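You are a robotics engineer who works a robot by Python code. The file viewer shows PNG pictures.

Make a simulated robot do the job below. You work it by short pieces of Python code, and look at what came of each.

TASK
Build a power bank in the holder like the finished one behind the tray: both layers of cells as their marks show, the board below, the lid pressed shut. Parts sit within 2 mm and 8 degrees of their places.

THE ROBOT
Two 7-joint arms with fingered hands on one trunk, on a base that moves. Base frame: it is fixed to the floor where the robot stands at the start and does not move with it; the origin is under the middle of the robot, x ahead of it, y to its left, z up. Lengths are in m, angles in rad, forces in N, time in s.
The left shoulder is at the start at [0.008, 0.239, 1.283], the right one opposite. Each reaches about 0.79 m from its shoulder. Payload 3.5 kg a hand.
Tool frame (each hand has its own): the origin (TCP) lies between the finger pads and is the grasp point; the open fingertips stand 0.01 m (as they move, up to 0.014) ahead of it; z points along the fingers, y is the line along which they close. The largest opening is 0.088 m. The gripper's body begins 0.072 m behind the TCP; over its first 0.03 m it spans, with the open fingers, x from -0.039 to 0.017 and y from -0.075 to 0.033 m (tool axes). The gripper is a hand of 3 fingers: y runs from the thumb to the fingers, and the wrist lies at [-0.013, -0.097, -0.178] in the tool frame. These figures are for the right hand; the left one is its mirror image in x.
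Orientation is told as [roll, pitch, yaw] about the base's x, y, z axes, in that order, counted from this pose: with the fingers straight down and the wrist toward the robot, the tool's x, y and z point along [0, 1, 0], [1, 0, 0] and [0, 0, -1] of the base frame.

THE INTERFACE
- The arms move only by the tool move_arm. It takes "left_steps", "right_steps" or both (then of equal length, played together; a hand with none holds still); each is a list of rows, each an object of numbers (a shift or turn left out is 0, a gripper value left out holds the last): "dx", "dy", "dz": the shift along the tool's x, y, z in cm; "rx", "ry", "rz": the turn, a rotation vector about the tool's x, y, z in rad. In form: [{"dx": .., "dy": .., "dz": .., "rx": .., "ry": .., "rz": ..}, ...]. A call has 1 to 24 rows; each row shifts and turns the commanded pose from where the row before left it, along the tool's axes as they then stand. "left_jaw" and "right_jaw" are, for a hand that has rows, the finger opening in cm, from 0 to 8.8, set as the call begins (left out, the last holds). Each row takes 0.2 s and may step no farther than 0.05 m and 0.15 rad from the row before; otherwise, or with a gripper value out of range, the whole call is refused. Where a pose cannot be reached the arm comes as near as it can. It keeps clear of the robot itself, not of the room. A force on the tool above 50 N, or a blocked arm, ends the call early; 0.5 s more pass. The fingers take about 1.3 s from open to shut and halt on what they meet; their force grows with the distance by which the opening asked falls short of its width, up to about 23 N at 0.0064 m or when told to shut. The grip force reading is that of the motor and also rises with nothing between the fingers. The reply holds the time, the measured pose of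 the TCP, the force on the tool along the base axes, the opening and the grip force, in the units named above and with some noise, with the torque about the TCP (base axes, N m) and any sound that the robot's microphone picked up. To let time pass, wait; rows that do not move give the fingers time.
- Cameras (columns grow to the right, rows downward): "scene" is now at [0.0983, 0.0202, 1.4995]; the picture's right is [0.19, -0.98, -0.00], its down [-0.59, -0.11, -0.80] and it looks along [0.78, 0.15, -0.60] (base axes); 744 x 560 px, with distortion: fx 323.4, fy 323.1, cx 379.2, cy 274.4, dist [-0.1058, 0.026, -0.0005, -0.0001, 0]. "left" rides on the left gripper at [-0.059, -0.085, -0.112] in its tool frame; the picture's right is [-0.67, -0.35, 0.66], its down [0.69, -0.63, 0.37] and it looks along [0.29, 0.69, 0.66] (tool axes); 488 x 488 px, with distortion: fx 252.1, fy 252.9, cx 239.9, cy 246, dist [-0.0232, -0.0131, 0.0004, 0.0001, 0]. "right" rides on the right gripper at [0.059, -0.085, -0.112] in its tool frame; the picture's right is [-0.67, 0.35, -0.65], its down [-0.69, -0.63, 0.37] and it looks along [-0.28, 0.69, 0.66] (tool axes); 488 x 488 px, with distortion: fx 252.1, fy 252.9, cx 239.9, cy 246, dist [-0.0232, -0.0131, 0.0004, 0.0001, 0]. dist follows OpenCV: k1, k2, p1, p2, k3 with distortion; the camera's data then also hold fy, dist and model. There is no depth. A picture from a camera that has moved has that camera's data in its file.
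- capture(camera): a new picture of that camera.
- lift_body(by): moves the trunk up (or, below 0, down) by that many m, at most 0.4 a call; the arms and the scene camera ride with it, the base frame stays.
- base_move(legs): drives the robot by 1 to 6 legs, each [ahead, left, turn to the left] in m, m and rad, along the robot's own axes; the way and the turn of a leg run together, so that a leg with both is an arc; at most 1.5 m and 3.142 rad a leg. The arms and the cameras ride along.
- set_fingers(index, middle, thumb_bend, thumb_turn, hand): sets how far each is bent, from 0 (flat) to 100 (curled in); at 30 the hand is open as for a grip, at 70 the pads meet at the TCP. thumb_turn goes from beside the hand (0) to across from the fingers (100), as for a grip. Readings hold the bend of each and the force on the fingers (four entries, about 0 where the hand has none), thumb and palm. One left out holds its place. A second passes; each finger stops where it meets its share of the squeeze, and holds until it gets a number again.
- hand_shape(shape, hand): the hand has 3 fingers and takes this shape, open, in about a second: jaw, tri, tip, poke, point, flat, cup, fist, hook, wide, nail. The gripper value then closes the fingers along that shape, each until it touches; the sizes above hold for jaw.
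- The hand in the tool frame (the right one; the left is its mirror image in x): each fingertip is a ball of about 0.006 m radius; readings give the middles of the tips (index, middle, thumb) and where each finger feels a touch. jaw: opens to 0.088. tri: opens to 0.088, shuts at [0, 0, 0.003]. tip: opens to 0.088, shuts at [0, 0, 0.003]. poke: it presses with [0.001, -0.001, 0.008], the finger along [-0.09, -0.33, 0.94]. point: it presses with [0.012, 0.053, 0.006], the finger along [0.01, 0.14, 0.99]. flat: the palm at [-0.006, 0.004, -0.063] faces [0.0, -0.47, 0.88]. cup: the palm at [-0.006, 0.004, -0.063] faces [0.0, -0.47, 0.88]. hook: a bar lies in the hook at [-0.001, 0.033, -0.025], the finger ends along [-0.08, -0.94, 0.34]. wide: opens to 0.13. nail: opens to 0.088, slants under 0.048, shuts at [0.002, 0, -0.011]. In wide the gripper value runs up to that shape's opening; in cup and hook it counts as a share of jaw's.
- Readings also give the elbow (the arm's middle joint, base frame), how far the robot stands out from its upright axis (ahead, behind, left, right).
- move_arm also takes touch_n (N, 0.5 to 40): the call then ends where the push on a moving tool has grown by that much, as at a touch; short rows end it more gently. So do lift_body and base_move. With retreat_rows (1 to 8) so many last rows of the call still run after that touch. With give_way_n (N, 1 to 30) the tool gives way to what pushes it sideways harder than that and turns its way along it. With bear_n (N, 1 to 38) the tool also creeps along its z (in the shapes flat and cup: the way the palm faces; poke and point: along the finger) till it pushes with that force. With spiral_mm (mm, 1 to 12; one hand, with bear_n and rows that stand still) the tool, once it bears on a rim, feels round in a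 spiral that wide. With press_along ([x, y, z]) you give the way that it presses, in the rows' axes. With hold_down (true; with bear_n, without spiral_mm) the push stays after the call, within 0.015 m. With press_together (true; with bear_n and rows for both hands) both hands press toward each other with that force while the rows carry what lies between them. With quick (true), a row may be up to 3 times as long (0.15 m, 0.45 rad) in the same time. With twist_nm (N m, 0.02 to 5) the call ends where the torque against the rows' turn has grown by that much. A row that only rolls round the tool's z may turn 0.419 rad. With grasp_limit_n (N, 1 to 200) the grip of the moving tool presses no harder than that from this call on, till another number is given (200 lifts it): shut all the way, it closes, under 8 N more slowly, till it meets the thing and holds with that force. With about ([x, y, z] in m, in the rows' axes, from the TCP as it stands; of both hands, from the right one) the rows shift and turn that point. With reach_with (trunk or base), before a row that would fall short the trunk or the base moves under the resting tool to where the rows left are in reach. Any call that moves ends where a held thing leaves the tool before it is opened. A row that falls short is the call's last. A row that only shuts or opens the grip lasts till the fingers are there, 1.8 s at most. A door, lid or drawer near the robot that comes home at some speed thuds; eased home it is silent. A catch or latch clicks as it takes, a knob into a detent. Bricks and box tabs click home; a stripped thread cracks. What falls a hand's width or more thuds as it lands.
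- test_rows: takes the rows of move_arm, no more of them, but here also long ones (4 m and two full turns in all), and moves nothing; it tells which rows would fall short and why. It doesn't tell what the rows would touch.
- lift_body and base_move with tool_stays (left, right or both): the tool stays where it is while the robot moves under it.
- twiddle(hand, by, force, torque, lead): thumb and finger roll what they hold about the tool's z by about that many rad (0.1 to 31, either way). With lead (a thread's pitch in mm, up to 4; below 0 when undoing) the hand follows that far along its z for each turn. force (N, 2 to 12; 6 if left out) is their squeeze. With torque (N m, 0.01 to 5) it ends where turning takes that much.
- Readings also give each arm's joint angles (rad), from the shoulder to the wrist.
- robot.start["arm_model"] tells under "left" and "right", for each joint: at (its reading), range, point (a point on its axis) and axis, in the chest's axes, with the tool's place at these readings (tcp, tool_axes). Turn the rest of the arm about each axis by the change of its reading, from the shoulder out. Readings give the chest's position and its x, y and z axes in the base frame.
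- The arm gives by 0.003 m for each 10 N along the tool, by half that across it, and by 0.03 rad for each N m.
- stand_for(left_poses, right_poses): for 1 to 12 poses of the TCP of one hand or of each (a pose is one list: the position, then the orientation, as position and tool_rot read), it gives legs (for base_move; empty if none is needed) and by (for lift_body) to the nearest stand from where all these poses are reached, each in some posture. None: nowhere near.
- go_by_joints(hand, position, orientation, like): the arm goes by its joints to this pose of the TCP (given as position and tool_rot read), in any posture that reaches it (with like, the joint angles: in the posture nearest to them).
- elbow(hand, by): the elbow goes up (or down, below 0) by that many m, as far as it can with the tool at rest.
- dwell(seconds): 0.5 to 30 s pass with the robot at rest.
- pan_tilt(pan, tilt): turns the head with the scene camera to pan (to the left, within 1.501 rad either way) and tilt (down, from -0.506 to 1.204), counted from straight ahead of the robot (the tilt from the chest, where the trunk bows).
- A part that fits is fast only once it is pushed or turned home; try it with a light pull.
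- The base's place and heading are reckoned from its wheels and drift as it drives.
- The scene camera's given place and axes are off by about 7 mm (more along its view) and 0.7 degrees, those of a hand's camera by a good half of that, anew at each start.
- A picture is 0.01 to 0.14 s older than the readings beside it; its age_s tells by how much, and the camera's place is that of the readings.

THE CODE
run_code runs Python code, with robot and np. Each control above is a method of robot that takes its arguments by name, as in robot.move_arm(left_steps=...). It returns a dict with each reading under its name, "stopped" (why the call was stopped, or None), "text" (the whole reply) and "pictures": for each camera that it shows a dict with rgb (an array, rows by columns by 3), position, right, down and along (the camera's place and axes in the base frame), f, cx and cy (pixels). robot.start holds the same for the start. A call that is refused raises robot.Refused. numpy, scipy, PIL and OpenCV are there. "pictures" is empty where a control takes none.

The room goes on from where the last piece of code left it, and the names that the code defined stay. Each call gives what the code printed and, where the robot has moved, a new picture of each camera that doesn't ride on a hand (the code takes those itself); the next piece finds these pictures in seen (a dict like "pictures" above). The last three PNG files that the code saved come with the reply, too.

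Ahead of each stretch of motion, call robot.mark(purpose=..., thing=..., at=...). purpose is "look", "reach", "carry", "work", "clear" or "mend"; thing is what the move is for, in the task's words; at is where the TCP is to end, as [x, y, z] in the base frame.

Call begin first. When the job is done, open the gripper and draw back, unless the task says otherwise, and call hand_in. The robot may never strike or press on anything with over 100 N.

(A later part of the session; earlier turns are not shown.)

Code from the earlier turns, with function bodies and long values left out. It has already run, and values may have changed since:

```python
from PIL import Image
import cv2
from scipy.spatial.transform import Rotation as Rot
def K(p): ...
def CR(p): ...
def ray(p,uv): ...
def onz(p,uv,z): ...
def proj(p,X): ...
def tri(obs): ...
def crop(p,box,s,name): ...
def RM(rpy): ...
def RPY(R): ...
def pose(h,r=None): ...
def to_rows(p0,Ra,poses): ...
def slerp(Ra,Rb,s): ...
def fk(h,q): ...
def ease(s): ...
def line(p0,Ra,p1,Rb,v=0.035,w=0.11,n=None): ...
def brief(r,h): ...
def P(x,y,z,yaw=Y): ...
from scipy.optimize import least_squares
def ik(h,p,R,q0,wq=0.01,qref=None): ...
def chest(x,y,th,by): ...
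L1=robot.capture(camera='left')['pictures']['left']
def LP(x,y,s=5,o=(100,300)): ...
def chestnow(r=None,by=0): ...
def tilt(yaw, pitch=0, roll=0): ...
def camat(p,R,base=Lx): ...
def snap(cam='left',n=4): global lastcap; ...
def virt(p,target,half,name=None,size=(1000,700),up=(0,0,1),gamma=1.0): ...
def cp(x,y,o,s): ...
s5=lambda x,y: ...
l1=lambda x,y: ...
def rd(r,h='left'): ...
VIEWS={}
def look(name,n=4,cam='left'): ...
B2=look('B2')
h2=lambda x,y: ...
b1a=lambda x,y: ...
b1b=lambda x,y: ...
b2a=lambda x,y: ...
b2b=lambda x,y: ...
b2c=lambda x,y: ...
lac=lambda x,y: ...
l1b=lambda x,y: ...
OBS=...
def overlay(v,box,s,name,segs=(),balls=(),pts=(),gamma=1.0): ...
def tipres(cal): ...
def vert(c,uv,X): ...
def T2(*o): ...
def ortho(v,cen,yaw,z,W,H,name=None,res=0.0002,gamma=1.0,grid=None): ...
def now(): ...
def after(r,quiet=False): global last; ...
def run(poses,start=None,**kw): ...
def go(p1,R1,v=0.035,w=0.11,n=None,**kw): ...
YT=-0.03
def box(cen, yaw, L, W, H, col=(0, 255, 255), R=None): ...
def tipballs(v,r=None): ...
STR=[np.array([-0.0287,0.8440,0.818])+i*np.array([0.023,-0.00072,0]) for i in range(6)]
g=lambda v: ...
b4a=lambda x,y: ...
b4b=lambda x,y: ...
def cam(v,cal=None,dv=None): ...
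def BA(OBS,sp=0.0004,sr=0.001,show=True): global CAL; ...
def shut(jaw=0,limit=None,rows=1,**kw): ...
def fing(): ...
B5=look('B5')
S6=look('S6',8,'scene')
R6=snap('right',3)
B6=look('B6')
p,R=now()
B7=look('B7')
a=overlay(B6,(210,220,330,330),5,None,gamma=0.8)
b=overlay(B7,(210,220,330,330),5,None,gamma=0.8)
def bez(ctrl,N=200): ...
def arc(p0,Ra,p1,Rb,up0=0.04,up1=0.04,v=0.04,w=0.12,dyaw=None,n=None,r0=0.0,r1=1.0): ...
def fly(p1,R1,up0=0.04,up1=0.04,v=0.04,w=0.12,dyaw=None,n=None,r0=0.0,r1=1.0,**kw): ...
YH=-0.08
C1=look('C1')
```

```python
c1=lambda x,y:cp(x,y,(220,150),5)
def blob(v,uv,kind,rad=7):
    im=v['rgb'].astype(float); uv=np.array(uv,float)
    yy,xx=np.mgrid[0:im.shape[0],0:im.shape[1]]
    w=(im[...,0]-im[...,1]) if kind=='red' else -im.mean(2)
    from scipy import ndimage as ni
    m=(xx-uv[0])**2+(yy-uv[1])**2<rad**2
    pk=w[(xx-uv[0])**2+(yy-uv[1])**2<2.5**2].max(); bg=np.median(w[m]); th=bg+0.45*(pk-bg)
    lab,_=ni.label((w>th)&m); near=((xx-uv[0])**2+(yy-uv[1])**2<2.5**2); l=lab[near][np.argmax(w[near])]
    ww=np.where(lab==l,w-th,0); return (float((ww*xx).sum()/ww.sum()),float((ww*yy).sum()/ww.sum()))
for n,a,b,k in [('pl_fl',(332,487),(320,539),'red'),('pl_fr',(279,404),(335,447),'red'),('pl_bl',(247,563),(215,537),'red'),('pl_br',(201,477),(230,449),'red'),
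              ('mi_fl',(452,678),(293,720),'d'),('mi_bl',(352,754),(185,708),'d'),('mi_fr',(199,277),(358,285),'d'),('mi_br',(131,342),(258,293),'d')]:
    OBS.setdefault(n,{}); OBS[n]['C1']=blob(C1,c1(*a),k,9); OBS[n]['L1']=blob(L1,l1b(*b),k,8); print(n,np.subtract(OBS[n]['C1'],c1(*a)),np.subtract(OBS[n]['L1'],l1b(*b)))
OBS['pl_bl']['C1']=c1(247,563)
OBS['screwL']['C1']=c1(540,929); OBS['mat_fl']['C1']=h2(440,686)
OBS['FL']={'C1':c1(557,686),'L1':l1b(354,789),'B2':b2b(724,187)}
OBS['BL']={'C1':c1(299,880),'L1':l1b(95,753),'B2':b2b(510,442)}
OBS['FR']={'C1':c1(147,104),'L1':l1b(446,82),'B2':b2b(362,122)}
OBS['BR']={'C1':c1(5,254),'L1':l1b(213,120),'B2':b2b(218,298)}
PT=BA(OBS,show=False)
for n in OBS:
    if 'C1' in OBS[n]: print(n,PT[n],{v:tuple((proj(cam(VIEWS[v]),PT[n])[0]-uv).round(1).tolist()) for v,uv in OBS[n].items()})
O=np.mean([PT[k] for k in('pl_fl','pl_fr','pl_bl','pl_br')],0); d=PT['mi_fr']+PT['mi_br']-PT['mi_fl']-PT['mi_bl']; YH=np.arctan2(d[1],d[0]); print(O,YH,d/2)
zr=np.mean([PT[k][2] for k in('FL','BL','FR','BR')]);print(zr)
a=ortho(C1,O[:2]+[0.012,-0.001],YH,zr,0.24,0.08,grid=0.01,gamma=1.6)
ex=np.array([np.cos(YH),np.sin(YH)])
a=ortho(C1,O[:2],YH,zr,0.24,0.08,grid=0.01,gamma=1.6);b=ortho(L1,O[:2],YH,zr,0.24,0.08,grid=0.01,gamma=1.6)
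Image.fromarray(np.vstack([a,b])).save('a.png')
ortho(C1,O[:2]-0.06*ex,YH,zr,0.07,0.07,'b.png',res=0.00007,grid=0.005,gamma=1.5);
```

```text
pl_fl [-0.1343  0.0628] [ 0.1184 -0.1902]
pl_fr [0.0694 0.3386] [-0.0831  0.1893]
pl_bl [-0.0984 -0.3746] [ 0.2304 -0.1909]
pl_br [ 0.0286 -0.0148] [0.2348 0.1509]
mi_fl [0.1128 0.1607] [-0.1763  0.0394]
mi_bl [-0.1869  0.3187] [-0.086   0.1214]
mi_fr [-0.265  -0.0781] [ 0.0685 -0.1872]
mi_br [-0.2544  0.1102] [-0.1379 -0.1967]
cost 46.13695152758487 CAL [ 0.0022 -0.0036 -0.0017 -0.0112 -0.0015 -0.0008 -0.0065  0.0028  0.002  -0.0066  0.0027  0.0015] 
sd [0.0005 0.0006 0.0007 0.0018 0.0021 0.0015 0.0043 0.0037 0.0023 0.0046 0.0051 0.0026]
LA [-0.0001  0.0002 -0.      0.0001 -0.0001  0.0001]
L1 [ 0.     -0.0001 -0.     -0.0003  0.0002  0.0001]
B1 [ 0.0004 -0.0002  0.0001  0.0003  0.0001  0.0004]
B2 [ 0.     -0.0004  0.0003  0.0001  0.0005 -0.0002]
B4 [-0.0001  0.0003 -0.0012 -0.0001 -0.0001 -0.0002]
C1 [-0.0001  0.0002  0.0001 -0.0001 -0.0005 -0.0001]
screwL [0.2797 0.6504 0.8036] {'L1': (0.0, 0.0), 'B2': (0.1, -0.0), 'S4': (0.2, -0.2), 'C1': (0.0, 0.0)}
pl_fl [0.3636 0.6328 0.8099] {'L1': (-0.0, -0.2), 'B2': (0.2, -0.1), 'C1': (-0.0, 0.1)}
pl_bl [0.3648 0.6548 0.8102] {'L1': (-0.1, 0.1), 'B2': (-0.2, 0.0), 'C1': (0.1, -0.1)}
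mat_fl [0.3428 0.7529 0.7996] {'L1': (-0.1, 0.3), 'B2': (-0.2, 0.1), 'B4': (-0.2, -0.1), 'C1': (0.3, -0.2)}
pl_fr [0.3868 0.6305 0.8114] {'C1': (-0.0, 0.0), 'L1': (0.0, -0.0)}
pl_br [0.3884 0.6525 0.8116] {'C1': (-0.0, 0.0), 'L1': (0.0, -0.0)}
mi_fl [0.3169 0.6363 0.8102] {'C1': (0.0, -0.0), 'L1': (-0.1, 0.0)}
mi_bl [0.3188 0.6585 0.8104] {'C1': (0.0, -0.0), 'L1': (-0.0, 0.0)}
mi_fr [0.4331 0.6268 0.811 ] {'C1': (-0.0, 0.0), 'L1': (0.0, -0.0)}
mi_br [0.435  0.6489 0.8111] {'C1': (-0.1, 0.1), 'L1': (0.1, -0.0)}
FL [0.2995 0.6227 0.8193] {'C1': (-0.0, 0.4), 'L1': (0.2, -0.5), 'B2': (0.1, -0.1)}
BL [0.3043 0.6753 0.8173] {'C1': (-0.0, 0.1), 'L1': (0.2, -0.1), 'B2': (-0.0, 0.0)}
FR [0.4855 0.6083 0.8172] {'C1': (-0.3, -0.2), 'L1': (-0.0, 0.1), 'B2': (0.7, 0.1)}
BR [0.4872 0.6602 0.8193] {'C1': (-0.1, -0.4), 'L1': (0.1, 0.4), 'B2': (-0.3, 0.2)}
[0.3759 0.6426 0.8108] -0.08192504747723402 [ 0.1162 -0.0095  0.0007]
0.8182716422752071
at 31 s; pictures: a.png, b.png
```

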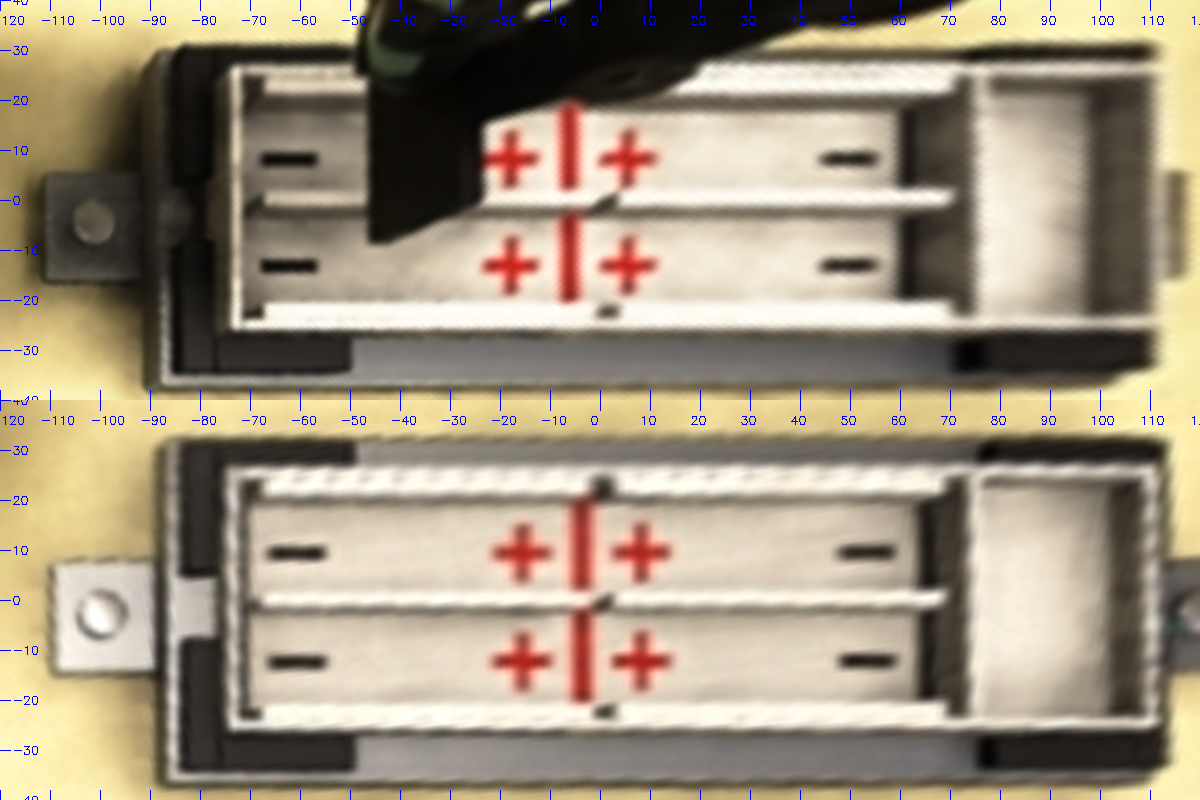

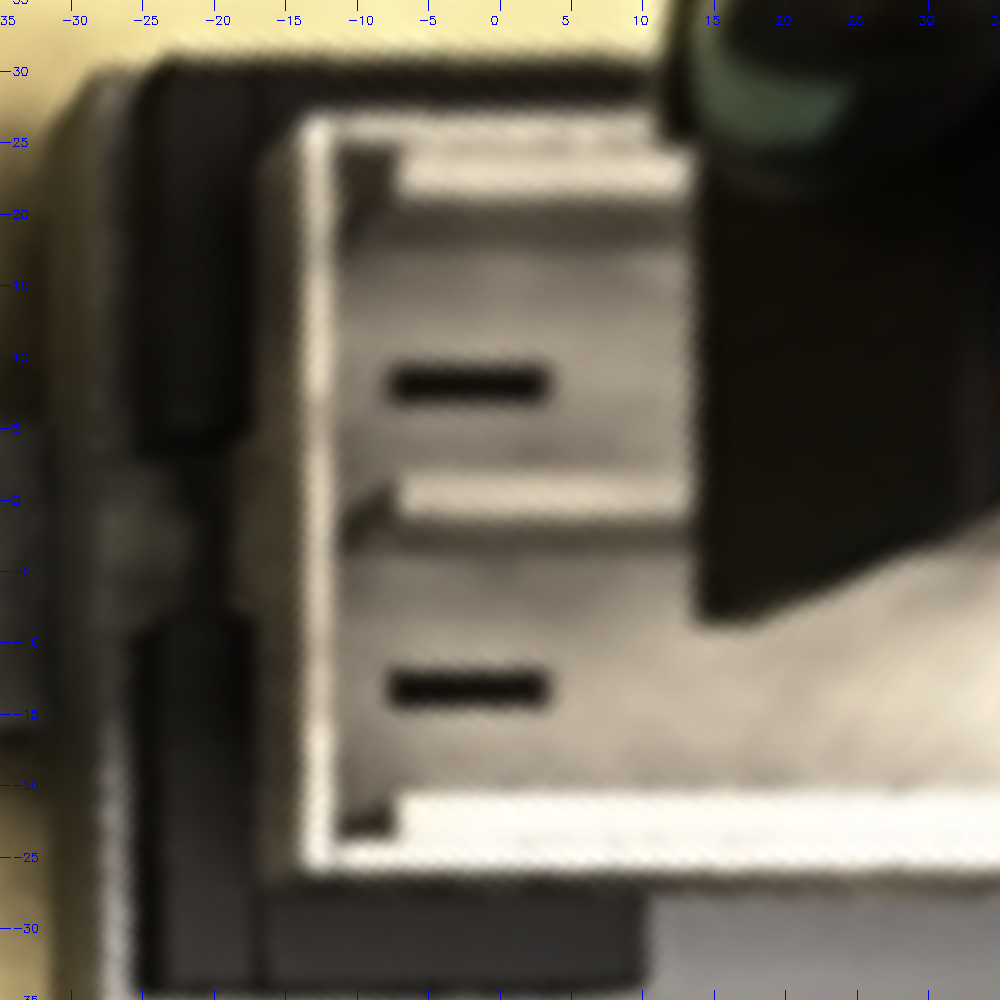

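```python
from scipy import ndimage as ni
RH=Rot.from_euler('z',YH).as_matrix(); OH=np.array([O[0],O[1],0.8108])
def H(x,y,z): return OH+RH@np.array([x,y,z])*0.001
def toH(X): return (np.array(X)-OH)@RH*1000
def edge_pts(v,cv,A,B,t0,t1,pol,rng,chan=None):
    im=v['rgb'].astype(float)
    ua,ub=proj(cv,[A+(B-A)*t0,A+(B-A)*t1]); n=max(2,int(np.linalg.norm(ub-ua)/1.5)); ts=np.linspace(t0,t1,n)
    u=proj(cv,A+ts[:,None]*(B-A)); tg=proj(cv,A+(ts[:,None]+0.01)*(B-A))-u; tg/=np.linalg.norm(tg,axis=1)[:,None]; nm=np.c_[-tg[:,1],tg[:,0]]
    s=np.arange(-rng-1,rng+1.01,0.2); out=[]
    G=np.stack([sum(ni.map_coordinates(im[...,c],(u[:,None,::-1]+s[None,:,None]*nm[:,None,::-1]+k*tg[:,None,::-1]).transpose(2,0,1),order=3 if False else 1) for k in(-1,0,1))/3 for c in range(3)],-1)
    D=ni.gaussian_filter1d(G,2.5,axis=1,order=1)*5
    if chan is not None: g=D@np.array(chan,float); g=g*pol if pol else abs(g)
    else: g=np.linalg.norm(D,axis=2)/1.7 if pol==0 else pol*D.mean(2)
    for i in range(n):
        if not(2<u[i,0]<im.shape[1]-3 and 2<u[i,1]<im.shape[0]-3): continue
        gi=g[i]; pk=[j for j in range(5,len(s)-5) if gi[j]>=gi[j-1] and gi[j]>gi[j+1] and gi[j]>5]
        if not pk: continue
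        j=max(pk,key=lambda j:gi[j]*np.exp(-s[j]**2/(2*rng**2))); dd=0.5*(gi[j-1]-gi[j+1])/(gi[j-1]-2*gi[j]+gi[j+1])
        out.append((ts[i],u[i]+(s[j]+0.2*dd)*nm[i],nm[i]))
    return out
def edgefit(model,x0,sd,rngs=(4,2.5,1.5),sig=0.5,extra=None,verbose=True):
    # model(x) -> list of (view,cam,A,B,t0,t1,pol[,chan])
    x=np.array(x0,float);x0=x.copy();sd=np.array(sd,float)
    for rng in rngs:
        E=[edge_pts(*m[:7],rng,*m[7:]) for m in model(x)]
        def f(y):
            res=[]
            for m,e in zip(model(x0+y*sd),E):
                if e:
                    ts=np.array([q[0] for q in e]);res.append(((proj(m[1],m[2]+ts[:,None]*(m[3]-m[2]))-np.array([q[1] for q in e]))*np.array([q[2] for q in e])).sum(1)/sig)
            res.append(y)
            if extra: res.append(extra(x0+y*sd))
            return np.concatenate(res)
        s=least_squares(f,(x-x0)/sd,loss='soft_l1',diff_step=None); x=x0+s.x*sd
    cov=np.linalg.inv(s.jac.T@s.jac)
    if verbose: print('fit',x,'sd',np.sqrt(np.diag(cov))*sd,'rms',np.sqrt(np.mean((s.fun[:sum(len(e) for e in E)]*sig)**2)).round(2),[len(e) for e in E])
    return x,E
def showfit(v,boxpx,s,name,segs,E=(),gamma=0.8,balls=()):
    im=overlay(v,boxpx,s,None,segs=segs,gamma=gamma,balls=balls)
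    for e in E:
        for q in e: cv2.circle(im,tuple(int(t) for t in np.round((q[1]-boxpx[:2]+0.5)*s-0.5)),2,(255,255,0),-1)
    if name: Image.fromarray(im).save(name)
    return im
def tpose(v):
    dv=v.get('dv',np.zeros(6)); return v['tp']+dv[:3],Rot.from_rotvec(dv[3:]).as_matrix()@v['tR']
SL,ST,SH=0.0466,0.003,0.0168
def strip_pt(x,a,b,c): # tool frame; x: middle of top face + rotvec; a along length, b thickness, c 0 top..1 bottom
    return x[:3]+Rot.from_rotvec(x[3:6]).as_matrix()@np.array([a*SL/2,b*ST/2,c*SH])
def strip_segs(v,x):
    p,R=tpose(v);W=lambda a,b,c:p+R@strip_pt(x,a,b,c)
    return [(W(-1,b,c),W(1,b,c)) for b in(-1,1) for c in(0,1)]+[(W(a,-1,c),W(a,1,c)) for a in(-1,1) for c in(0,1)]+[(W(a,b,0),W(a,b,1)) for a in(-1,1) for b in(-1,1)]
def strip_model(v):
    cv=cam(v);p,R=tpose(v)
    def m(x):
        W=lambda a,b,c:p+R@strip_pt(x,a,b,c)
        return [(v,cv,W(-1,1,0),W(1,1,0),0.03,0.27,0),(v,cv,W(-1,1,0),W(-1,1,1),0.1,0.9,0),(v,cv,W(-1,-1,1),W(1,-1,1),0.04,0.5,0),(v,cv,W(-1,-1,1),W(1,-1,1),0.88,0.97,0),(v,cv,W(1,-1,0),W(1,-1,1),0.75,0.92,0)]
    return m
xs,E=edgefit(strip_model(C1),[0.0003,-0.0003,0.0015,0,0,0.05],[0.002,0.0005,0.0015,0.08,0.05,0.05])
showfit(C1,(225,245,310,325),11,'a.png',strip_segs(C1,xs),E,gamma=0.55);
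```

```text
fit [ 0.0001 -0.0004  0.0022  0.0998 -0.0228  0.0745] sd [0.0002 0.0005 0.0006 0.0114 0.013  0.0094] rms 0.1 [10, 10, 21, 3, 2]
at 31 s; pictures: a.png
```

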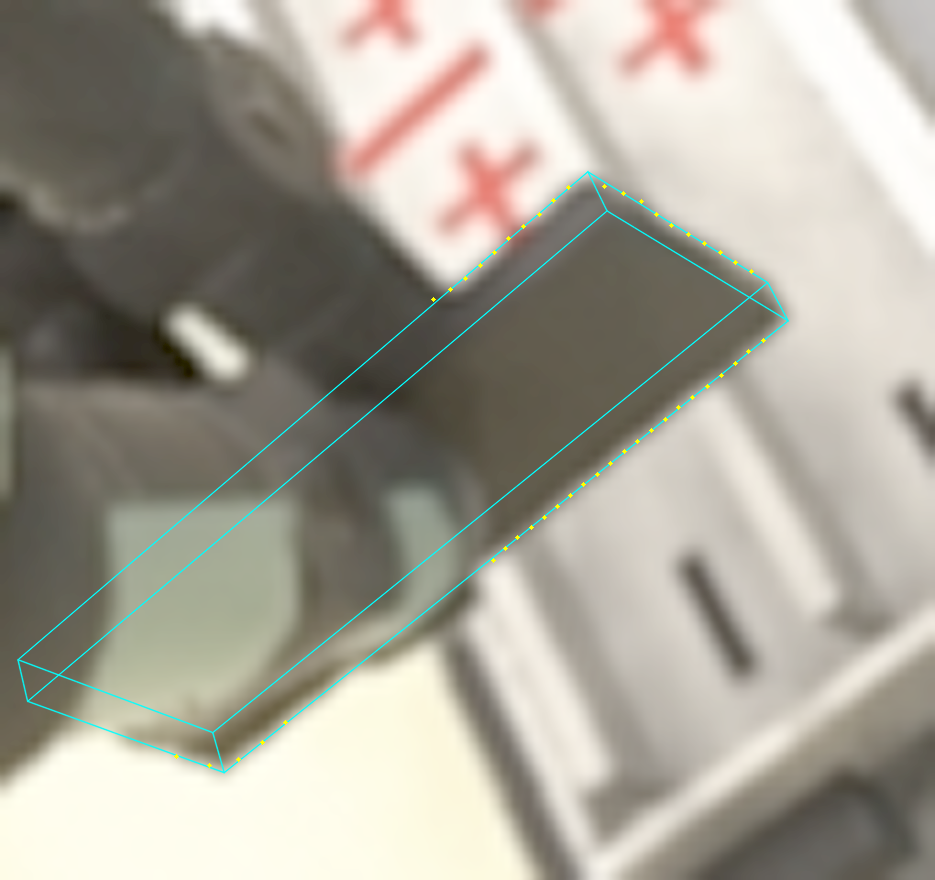

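```python
def strip_world(v,x):
    p,R=tpose(v); Q=R@Rot.from_rotvec(x[3:6]).as_matrix(); return p+R@x[:3],RPY(Q)
ims=[]
for v in (B5,B6,B7):
    x,E=edgefit(strip_model(v),[0.0003,0.0,0.002,0,0,0.0],[0.002,0.0007,0.0015,0.08,0.05,0.05]); print(strip_world(v,x))
    ims.append(showfit(v,(225,245,310,325),6,None,strip_segs(v,x),E,gamma=0.6))
Image.fromarray(np.hstack(ims)).save('a.png')
# size from the free red strip and black strip in B2
def free_model(v,sel):
    cv=cam(v)
    def m(x):
        Rz=Rot.from_euler('z',x[3]).as_matrix(); W=lambda a,b,c:x[:3]+Rz@np.array([b*x[5]/2,a*x[4]/2,-c*x[6]])
        return [(v,cv,W(-1,1,0),W(1,1,0),0.05,0.95,0),(v,cv,W(-1,1,0),W(-1,1,1),0.1,0.9,0),(v,cv,W(-1,-1,1),W(1,-1,1),0.03,0.15,0),(v,cv,W(1,-1,0),W(1,-1,1),0.1,0.9,0),(v,cv,W(-1,-1,0),W(1,-1,0),0.1,0.9,0)]
    return m
for i in (0,1): edgefit(free_model(B2,0),[*(STR[i]+[-0.0005,0.0005,0.001]),-0.03,SL,ST,SH],[0.002,0.002,0.0001,0.03,0.001,0.0005,0.002],rngs=(2,1.2))
```

```text
fit [ 0.0003 -0.0001  0.0025  0.0496 -0.0008 -0.0411] sd [0.0002 0.0006 0.0007 0.0134 0.0153 0.0119] rms 0.36 [11, 9, 19, 3, 2]
(array([-0.0305,  0.8445,  0.8196]), array([-0.0027,  0.0522,  0.0062]))
fit [ 0.0002 -0.0001  0.0019  0.0497  0.0267  0.0068] sd [0.0002 0.0006 0.0007 0.0128 0.0149 0.0109] rms 0.34 [10, 9, 21, 3, 2]
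(array([-0.0303,  0.8444,  0.8198]), array([ 0.0231,  0.0527, -0.0406]))
fit [-0.0013  0.001  -0.0026  0.4659 -0.0282  0.1168] sd [0.0004 0.0012 0.0014 0.0381 0.0166 0.0178] rms 0.71 [10, 12, 20, 3, 2]
(array([-0.0282,  0.8431,  0.8453]), array([-0.0657,  0.4667, -0.1701]))
fit [-0.0288  0.845   0.819  -0.0317  0.0466  0.0031  0.0181] sd [0.0001 0.0002 0.0001 0.004  0.0003 0.0001 0.0006] rms 0.23 [33, 5, 4, 6, 32]
fit [-0.0058  0.8442  0.819  -0.0311  0.0463  0.0034  0.0176] sd [0.0001 0.0002 0.0001 0.0047 0.0003 0.0001 0.0005] rms 0.09 [33, 6, 4, 6, 30]
at 31 s; pictures: a.png
```

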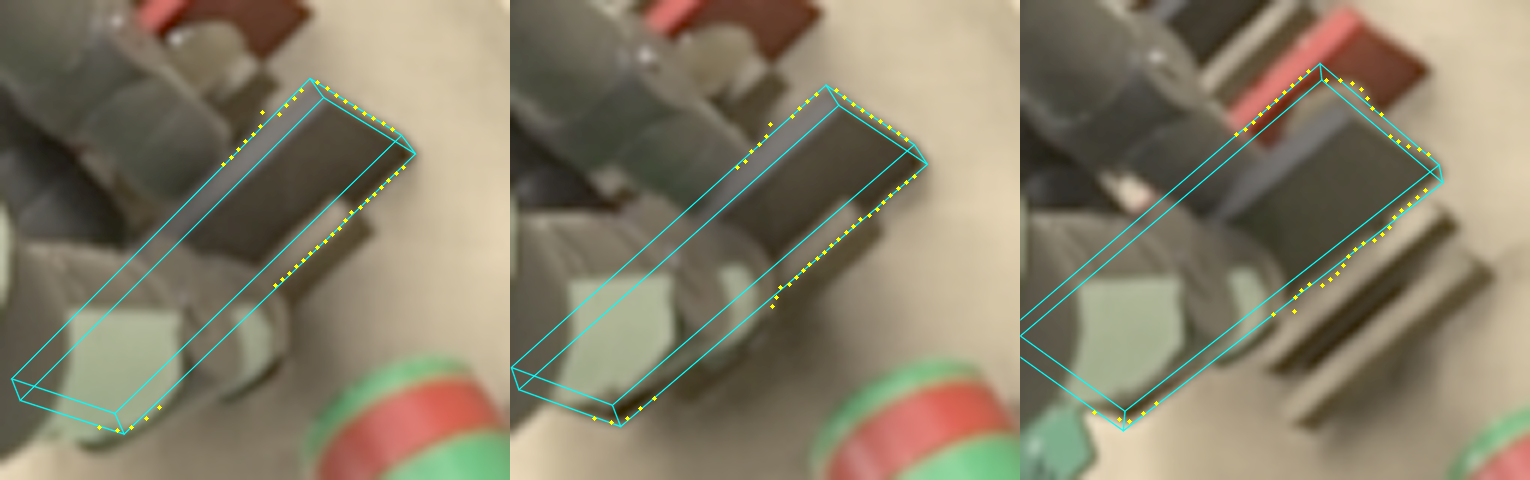

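```python
SL,ST,SH=0.0465,0.0032,0.0179
xs,E=edgefit(strip_model(C1),[0.0002,-0.0003,0.0015,0.05,0,0.06],[0.002,0.0005,0.001,0.08,0.05,0.05],rngs=(2,1.5))
def tool_for(xin,ptool,target,Rpart):
    # pose of the tool that brings the held part (rotvec xin[3:6] in the tool) to Rpart, its point ptool to target
    R=Rpart@Rot.from_rotvec(xin[3:6]).as_matrix().T
    return np.array(target)-R@ptool,R
pt,Rt=tool_for(xs,strip_pt(xs,0,0,1),H(-70.1,0,9+3.5),RM([0,0,YH])); print(pt,RPY(Rt))
go(pt,Rt,v=0.015); fing()
C2=look('C2')
def case_segs(z=9):
    s=[(H(-74.3,y,z),H(111,y,z)) for y in(-26.1,26.1)]+[(H(x,-26.1,z),H(x,26.1,z)) for x in(-74.3,111,74.3)]
    for xc in(-70.1,0,70.1): s+=[(a,b,(0,255,0)) for a,b,_ in box(H(xc,0,z),YH,0.0042,0.0482,0)]
    return s
showfit(C2,(200,150,360,350),5,'a.png',case_segs()+strip_segs(C2,xs),gamma=0.7);
```

```text
fit [ 0.0002 -0.0005  0.0022  0.0381 -0.0039  0.061 ] sd [0.0002 0.0005 0.0006 0.0102 0.0131 0.009 ] rms 0.09 [10, 10, 20, 3, 2]
[0.3064 0.6481 0.8434] [ 0.0027 -0.0382 -0.021 ]
t 32.0 stop: None p [0.3067 0.6486 0.8433] rpy [-0.0033 -0.0392 -0.0261] F [-0.2, -0.1, -0.9] M [-0.01, 0.0, 0.04] w 0.0001 g 10.1 elb [-0.0839, 0.6665, 0.9974]
   > left_touch: [[-0.0054, 0.0005, 0.0034], [0.0087, 0.0021, 0.003], [-0.0011, -0.0023, 0.0027]]
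tips [[-0.006, 0.0034, 0.0023], [0.0089, 0.0056, 0.004], [0.0004, -0.0053, 0.002]] ff [7.1, 2.9, 0.1, 0.1, 9.9, 0.0] q [0.401, 0.929, -0.586, 2.145, 1.208, -1.204, 0.422]
at 32 s; pictures: scene, a.png
```

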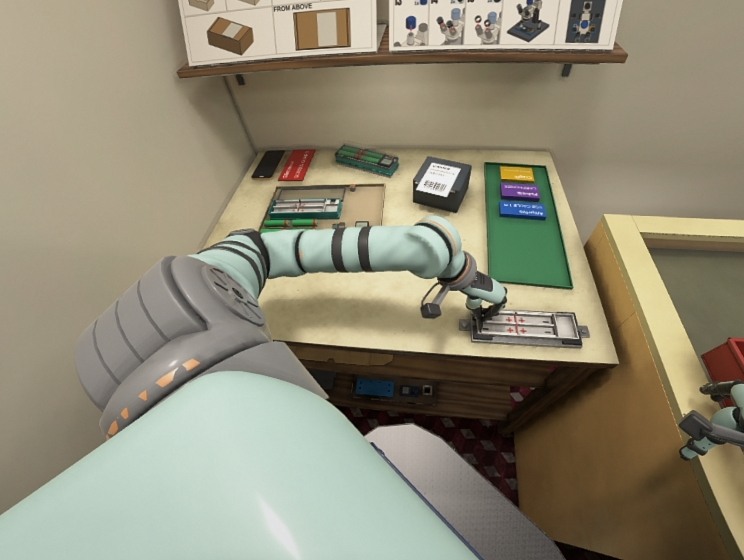

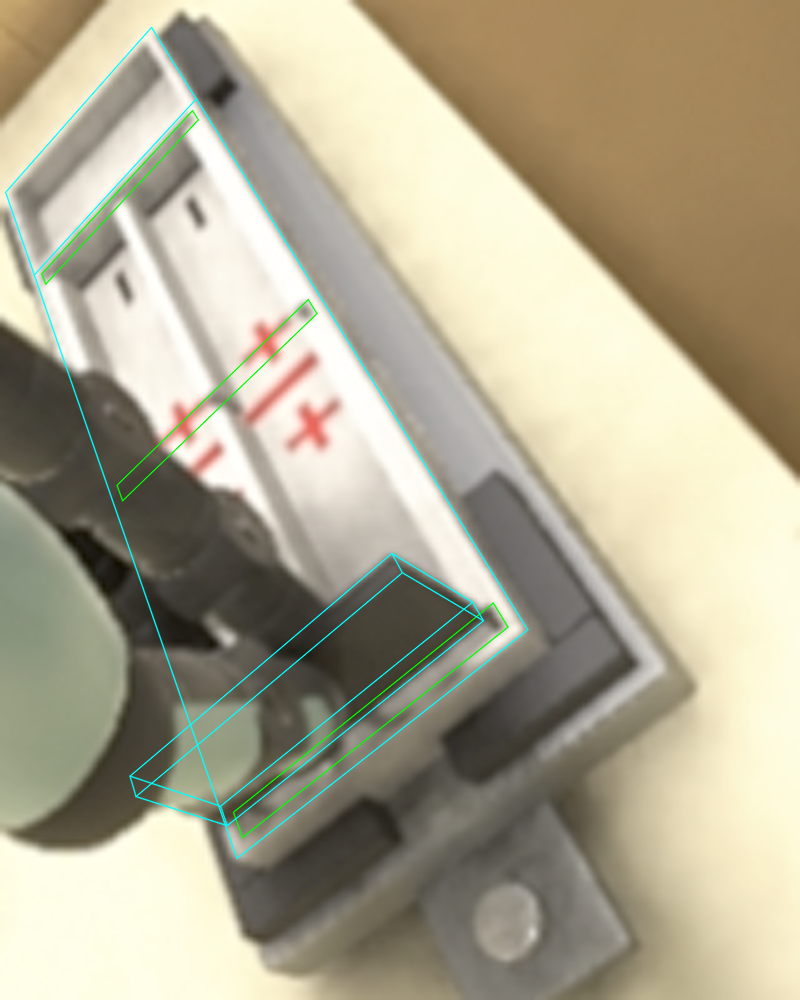

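```python
MARKS={'pl_fl':(-11.7,-11,'red'),'pl_fr':(11.7,-11,'red'),'pl_bl':(-11.7,11,'red'),'pl_br':(11.7,11,'red'),'mi_fl':(-58.3,-11.05,'d'),'mi_bl':(-58.3,11.05,'d'),'mi_fr':(58.3,-11.05,'d'),'mi_br':(58.3,11.05,'d')}
print({k:toH(PT[k]).round(1) for k in list(MARKS)+['screwL']})
def localize(v,marks=(),edges=(),pts=(),HF=None,verbose=True):
    HF=HF or H
    v['dv']=np.zeros(6); cv=cam(v); ob=list(pts)
    for k in marks:
        X=HF(MARKS[k][0],MARKS[k][1],0); u=proj(cv,X)[0]; rad=0.0075*252/np.linalg.norm(X-cv['position'])+1.5
        ob.append((X,np.array(blob(v,u,MARKS[k][2],rad))))
    def model(x):
        c=cam(v,dv=x); return [(v,c,np.array(e[0]),np.array(e[1]),*e[2:]) for e in edges]
    ex=(lambda x:np.concatenate([(proj(cam(v,dv=x),X)[0]-u)/0.15 for X,u in ob])) if ob else None
    x,E=edgefit(model,np.zeros(6),[0.0007]*3+[0.0012]*3,rngs=(2.5,1.5),extra=ex,verbose=False,sig=0.8)
    v['dv']=x
    if verbose: print('dv mm',(x[:3]@RH*1000).round(2),x[3:],[(proj(cam(v),X)[0]-u).round(1).tolist() for X,u in ob],[len(e) for e in E])
    return E
def strip_rep(v,x,HF=toH):
    p,R=tpose(v); print('bottom front',HF(p+R@strip_pt(x,-1,0,1)).round(2),'bottom back',HF(p+R@strip_pt(x,1,0,1)).round(2),'top mid',HF(p+R@strip_pt(x,0,0,0)).round(2))
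RIM=[(H(-74.3,-26.1,9),H(111,-26.1,9),0.02,0.9,0),(H(-74.3,-26.1,9),H(-74.3,26.1,9),0.05,0.9,0)]
localize(C1,['pl_fl','pl_fr','pl_br','mi_fl','mi_bl','mi_fr','mi_br'],RIM)
E0=localize(C2,['pl_fl','mi_fr','mi_br'],RIM)
xs,E=edgefit(strip_model(C2),xs,[0.001,0.0005,0.0007,0.03,0.03,0.03],rngs=(1.5,1.0)); strip_rep(C2,xs)
showfit(C2,(230,245,320,335),11,'a.png',case_segs()+strip_segs(C2,xs),E+E0,gamma=0.7);
```

```text
{'pl_fl': array([-11.4, -10.8,  -0.9]), 'pl_fr': array([ 11.8, -11.2,   0.6]), 'pl_bl': array([-12. ,  11.2,  -0.6]), 'pl_br': array([11.6, 10.8,  0.8]), 'mi_fl': array([-58.3, -11.1,  -0.6]), 'mi_bl': array([-58.2,  11.1,  -0.4]), 'mi_fr': array([ 58.3, -11.1,   0.2]), 'mi_br': array([58.4, 11. ,  0.3]), 'screwL': array([-96.5,  -0.1,  -7.2])}
dv mm [ 0.42  0.44 -0.51] [ 0.      0.0007 -0.0003] [[-0.2, -0.2], [0.2, 0.3], [0.3, 0.3], [-0.1, -0.1], [-0.0, 0.1], [-0.0, -0.1], [0.0, 0.1]] [87, 36]
dv mm [ 0.2  -0.19 -0.39] [0.0001 0.0006 0.0002] [[-0.3, -0.1], [-0.0, 0.1], [0.1, 0.2]] [85, 34]
fit [ 0.0002 -0.0005  0.0021  0.0481 -0.0093  0.0651] sd [0.0002 0.0004 0.0005 0.0098 0.0138 0.0101] rms 0.15 [9, 10, 20, 3, 2]
bottom front [-70.12 -23.13  12.38] bottom back [-69.69  23.36  11.84] top mid [-69.74   0.32  30.01]
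at 32 s; pictures: a.png
```

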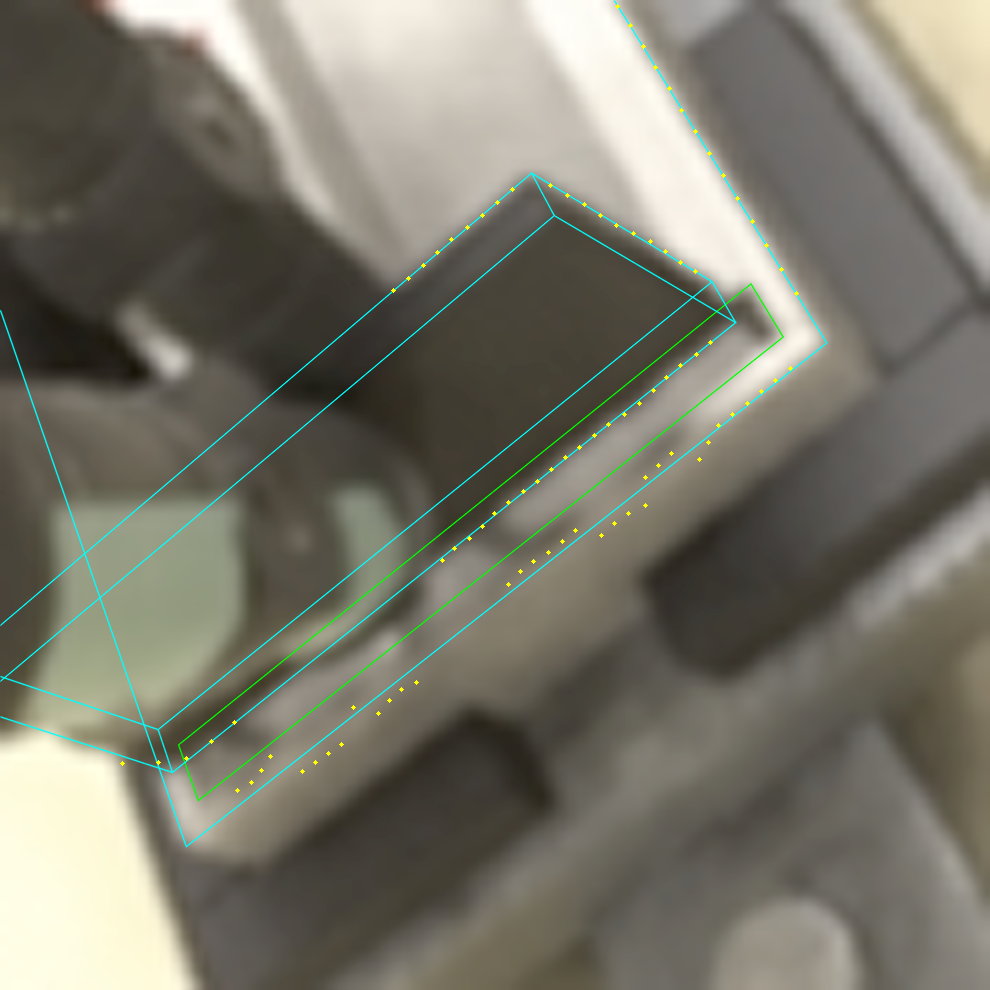

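```python
def dH(x,y,z): return RH@np.array([x,y,z])*0.001
def slide(d,n=4,R1=None,**kw):
    p,R=now(); R1=R if R1 is None else R1
    return run([(p+np.array(d)*i/n,slerp(R,R1,i/n)) for i in range(1,n+1)],(p,R),**kw)
p,R=slide(dH(-0.15,-0.1,-12.6),n=7,touch_n=3); fing(); print(toH(p))
C3=look('C3')
E0=localize(C3,['pl_fl','mi_fr'],RIM[:1]); strip_rep(C3,xs)
showfit(C3,(215,215,320,335),8,'a.png',case_segs()+strip_segs(C3,xs),E0,gamma=0.7);
```

```text
t 34.1 stop: None p [0.3083 0.6495 0.8295] rpy [-0.0013 -0.0384 -0.025 ] F [0.0, -0.4, 0.8] M [0.01, -0.02, -0.02] w 0.0001 g 9.5 elb [-0.0841, 0.6608, 0.9929]
   > left_touch: [[-0.0047, 0.001, 0.0034], [0.0097, 0.0018, 0.003], [-0.0009, -0.0016, 0.0031]]
tips [[-0.0062, 0.0034, 0.0041], [0.0097, 0.0058, 0.0034], [0.0004, -0.0053, 0.002]] ff [7.1, 3.2, 0.0, 0.0, 9.9, 0.1] q [0.386, 0.909, -0.599, 2.115, 1.178, -1.173, 0.389]
[-67.8898   1.284   18.6718]
dv mm [-0.34 -0.6  -0.18] [ 0.0002 -0.0001  0.0009] [[-0.2, 0.1], [-0.1, 0.1]] [86]
bottom front [-69.05 -22.54  -1.32] bottom back [-68.71  23.95  -1.76] top mid [-68.71   0.87  16.36]
at 34 s; pictures: scene, a.png
```

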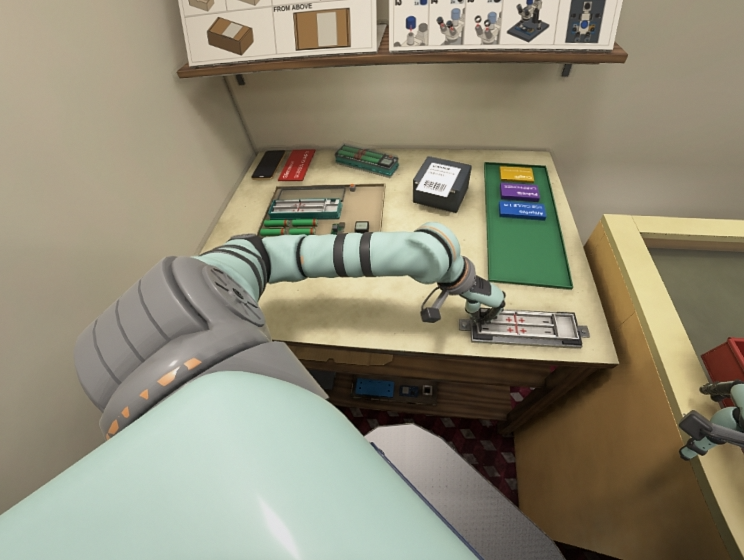

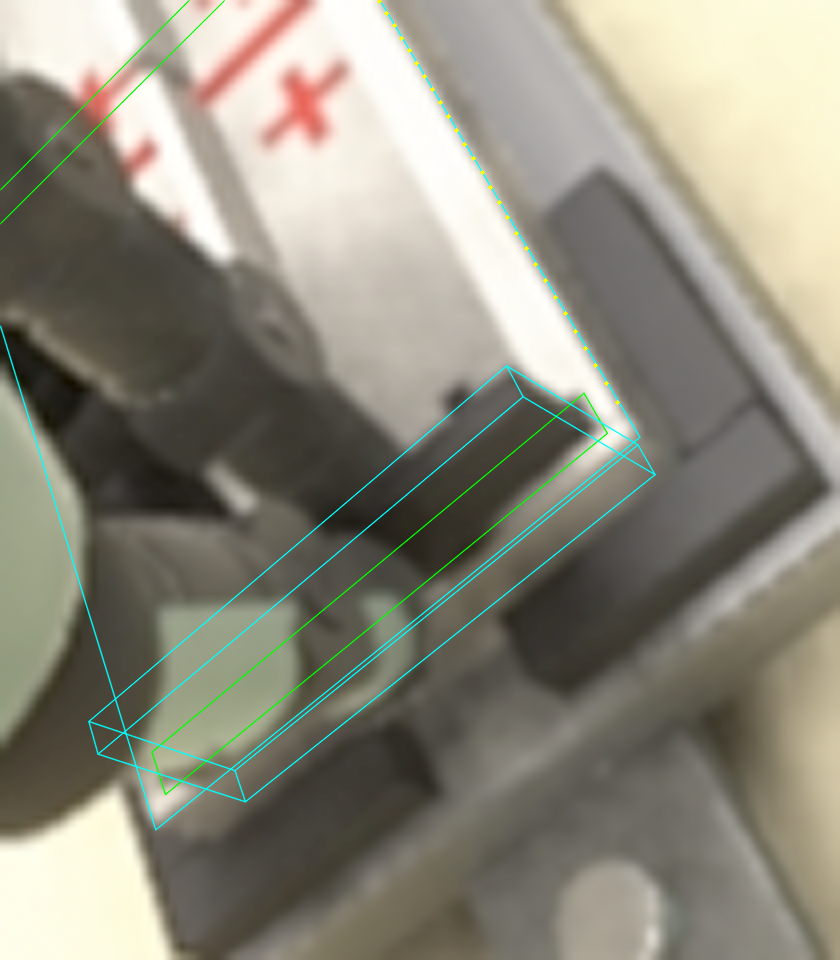

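```python
robot.mark(purpose="work", thing="first black contact strip", at=[0.307,0.649,0.828])
p,R=slide(dH(-0.6,-0.3,-3),n=3,touch_n=4); fing(); print(toH(p))
C4=look('C4')
E0=localize(C4,['pl_fl','mi_fr'],RIM[:1]); strip_rep(C4,xs)
showfit(C4,(215,215,320,335),8,'a.png',case_segs()+strip_segs(C4,xs),E0,gamma=0.7);
```

```text
t 35.4 stop: stopped in row 3 (left hand): the force on the tool changed by as much as was asked; the commanded pose now lies on the row's line, as far along as the tool got p [0.3086 0.6493 0.8294] rpy [-0.001  -0.0382 -0.0251] F [0.5, 0.1, 0.5] M [-0.02, 0.0, 0.0] w 0.0001 g 9.9 elb [-0.0851, 0.6633, 0.9933]
   > left_touch: [[-0.0047, 0.0011, 0.0028], [0.0094, 0.0023, 0.0027], [-0.0015, -0.0021, 0.0024]]
   > stopped in row 3 (left hand): the force on the tool changed by as much as was asked; the commanded pose now lies on the row's line, as far along as the tool got
tips [[-0.006, 0.0037, 0.0027], [0.0097, 0.0058, 0.0034], [0.0004, -0.0053, 0.002]] ff [7.2, 3.0, 0.0, 0.1, 10.2, 0.0] q [0.387, 0.909, -0.6, 2.115, 1.178, -1.173, 0.389]
[-67.592    1.1317  18.5711]
dv mm [-0.23 -0.59 -0.31] [ 0.0002 -0.      0.001 ] [[-0.2, 0.0], [-0.1, 0.1]] [86]
bottom front [-68.64 -22.68  -1.55] bottom back [-68.3   23.82  -1.98] top mid [-68.3    0.73  16.13]
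at 35 s; pictures: scene, a.png
```

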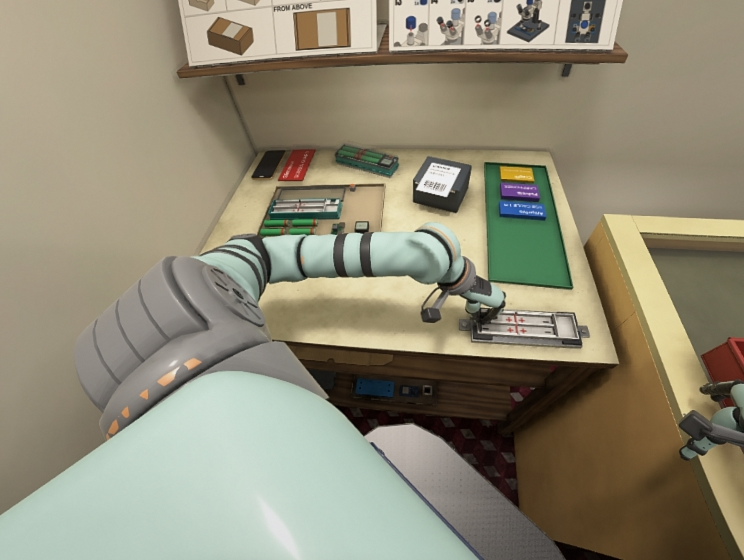

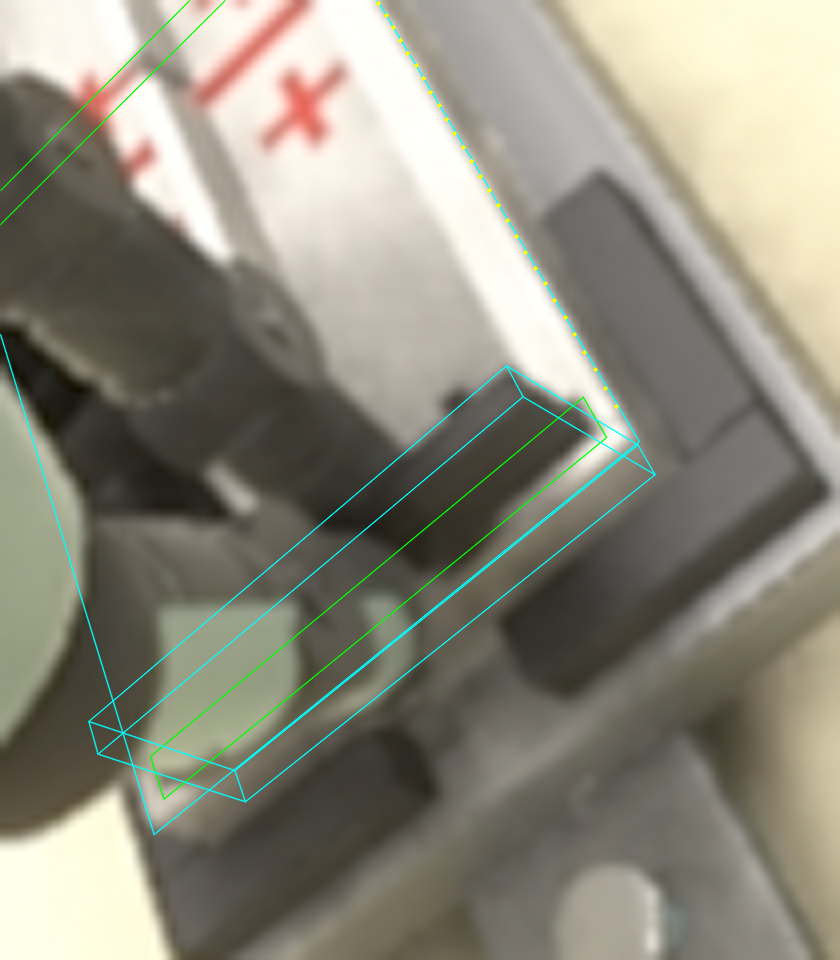

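```python
robot.mark(purpose="clear", thing="first black contact strip", at=[0.307,0.649,0.86])
shut(0.8); fing()
slide([0,0,0.03],n=3)
C5=look('C5'); E0=localize(C5,['pl_fl','pl_fr','mi_fr','mi_br'],RIM[:1])
def seated(v,x0=-70.1,ztop=17.9,zrim=9,HF=H,t=(0.05,0.6)):
    cv=cam(v)
    def m(x):
        W=lambda a,b,c:HF(x[0]+b*1.6+a*x[3],x[1]+a*23.25,x[2]-c*(x[2]-zrim))
        return [(v,cv,W(-1,1,0),W(1,1,0),*t,0),(v,cv,W(-1,1,0),W(-1,1,1),0.1,0.8,0)]
    return edgefit(m,[x0,0,ztop,0],[0.4,0.5,2,0.4],rngs=(2.5,1.5))
x,E=seated(C5)
showfit(C5,(215,215,335,355),7,'a.png',case_segs()+box(H(x[0],x[1],x[2]),YH,0.0032,0.0465,0.0179,(255,0,255)),E,gamma=0.7);
```

```text
t 36.5 stop: None p [0.3086 0.6492 0.8289] rpy [-0.0017 -0.0381 -0.025 ] F [0.1, 0.9, -0.5] M [-0.01, 0.0, -0.01] w 0.0066 g 0.1 elb [-0.0824, 0.6637, 0.9893]
   > left_mean force: [0.05, 0.19, 0.64]
tips [[-0.0057, 0.0099, 0.0048], [0.0086, 0.0102, 0.0043], [0.0014, -0.009, 0.0034]] ff [0.1, 0.0, 0.1, 0.0, 0.0, 0.0] q [0.386, 0.908, -0.6, 2.114, 1.176, -1.173, 0.389]
t 37.5 stop: None p [0.3077 0.6489 0.859 ] rpy [-0.0026 -0.0379 -0.0272] F [0.9, 0.4, 0.4] M [-0.01, -0.04, -0.02] w 0.0066 g 0.1 elb [-0.0825, 0.6758, 1.0046]
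dv mm [-0.37 -0.46 -0.46] [ 0.0001 -0.0001  0.0029] [[-0.1, -0.1], [0.2, 0.5], [-0.1, 0.0], [-0.1, 0.0]] [86]
fit [-70.2006   0.2972  17.4546  -0.0672] sd [0.3876 0.2711 0.6183 0.2228] rms 0.24 [22, 3]
at 38 s; pictures: scene, a.png
```

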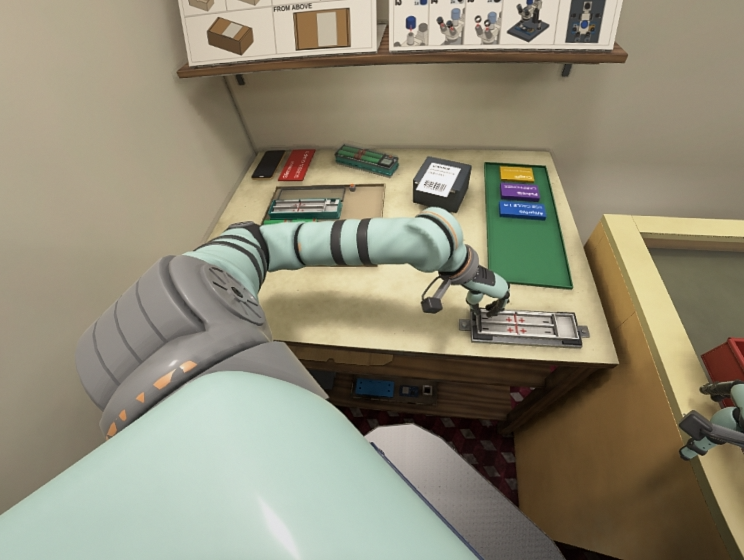

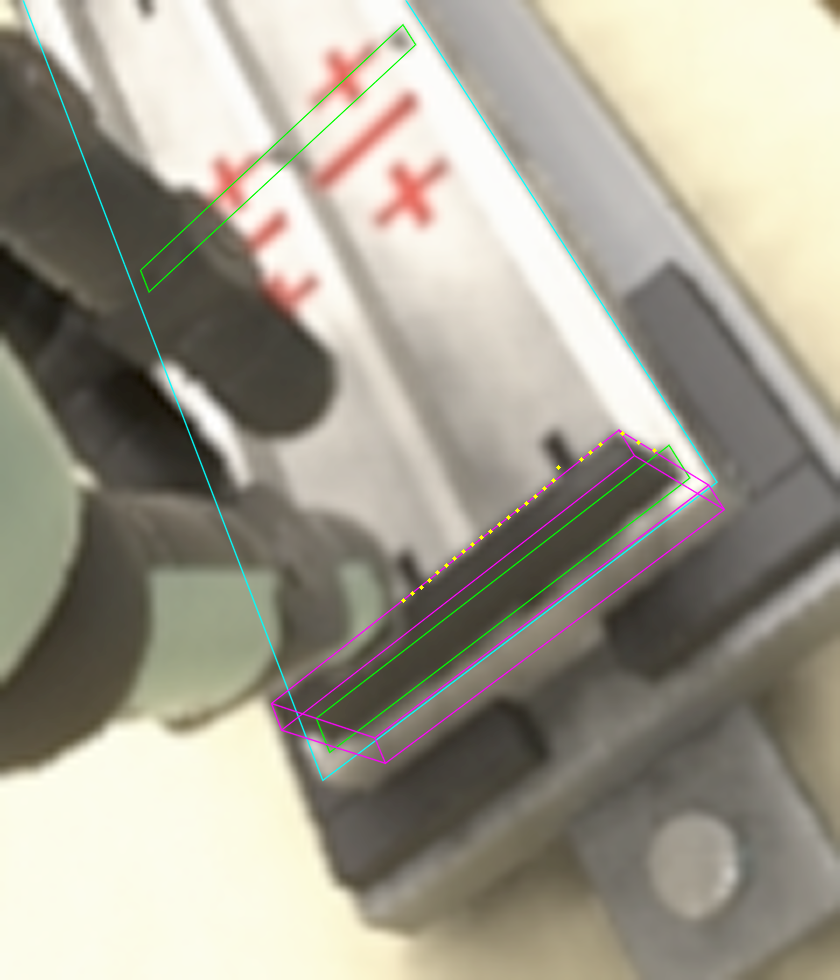

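```python
SG=[np.array([-0.0303,0.8444,0.8222])+i*np.array([0.023,-0.00072,0]) for i in range(6)]
robot.mark(purpose="reach", thing="red contact strip", at=SG[1].tolist())
fly(SG[1]+[0,0,0.012],tilt(YT),up0=0.02,up1=0.05)
D1=look('D1')
def tray_strip(v,cen,z=0.8205):
    cv=cam(v)
    def m(x):
        Rz=Rot.from_euler('z',x[3]).as_matrix(); W=lambda a,b,c:x[:3]+Rz@np.array([b*ST/2,a*SL/2,-c*SH])
        return [(v,cv,W(-1,1,0),W(1,1,0),0.05,0.4,0),(v,cv,W(-1,1,0),W(-1,1,1),0.1,0.9,0),(v,cv,W(-1,-1,1),W(1,-1,1),0.03,0.15,0)]
    return edgefit(m,[cen[0],cen[1],z,YT],[0.002,0.002,0.0001,0.005],rngs=(3,1.5))
x1,E=tray_strip(B5,SG[0]); p,R=tpose(B5); print('B5 in tool',R.T@(x1[:3]-p))
x,E=tray_strip(D1,SG[1]); p,R=tpose(D1); print('in tool',R.T@(x[:3]-p))
showfit(D1,(200,200,330,335),7,'a.png',box(x[:3],x[3],ST,SL,SH),E,gamma=0.7,balls=tipballs(D1));
```

```text
t 40.4 stop: None p [-0.0101  0.842   0.8339] rpy [ 0.0017 -0.0041 -0.0268] F [-0.2, -0.2, -0.9] M [0.0, 0.02, 0.03] w 0.0066 g 0.0 elb [-0.2317, 0.6111, 1.096]
fit [-0.0307  0.8443  0.8205 -0.0292] sd [0.0001 0.0001 0.0001 0.0049] rms 0.24 [16, 9, 5]
B5 in tool [ 0.0001 -0.0004  0.0016]
fit [-0.0076  0.8448  0.8205 -0.0285] sd [0.0001 0.0001 0.0001 0.0051] rms 0.25 [16, 8, 5]
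in tool [0.0028 0.0023 0.0134]
at 40 s; pictures: scene, a.png
```

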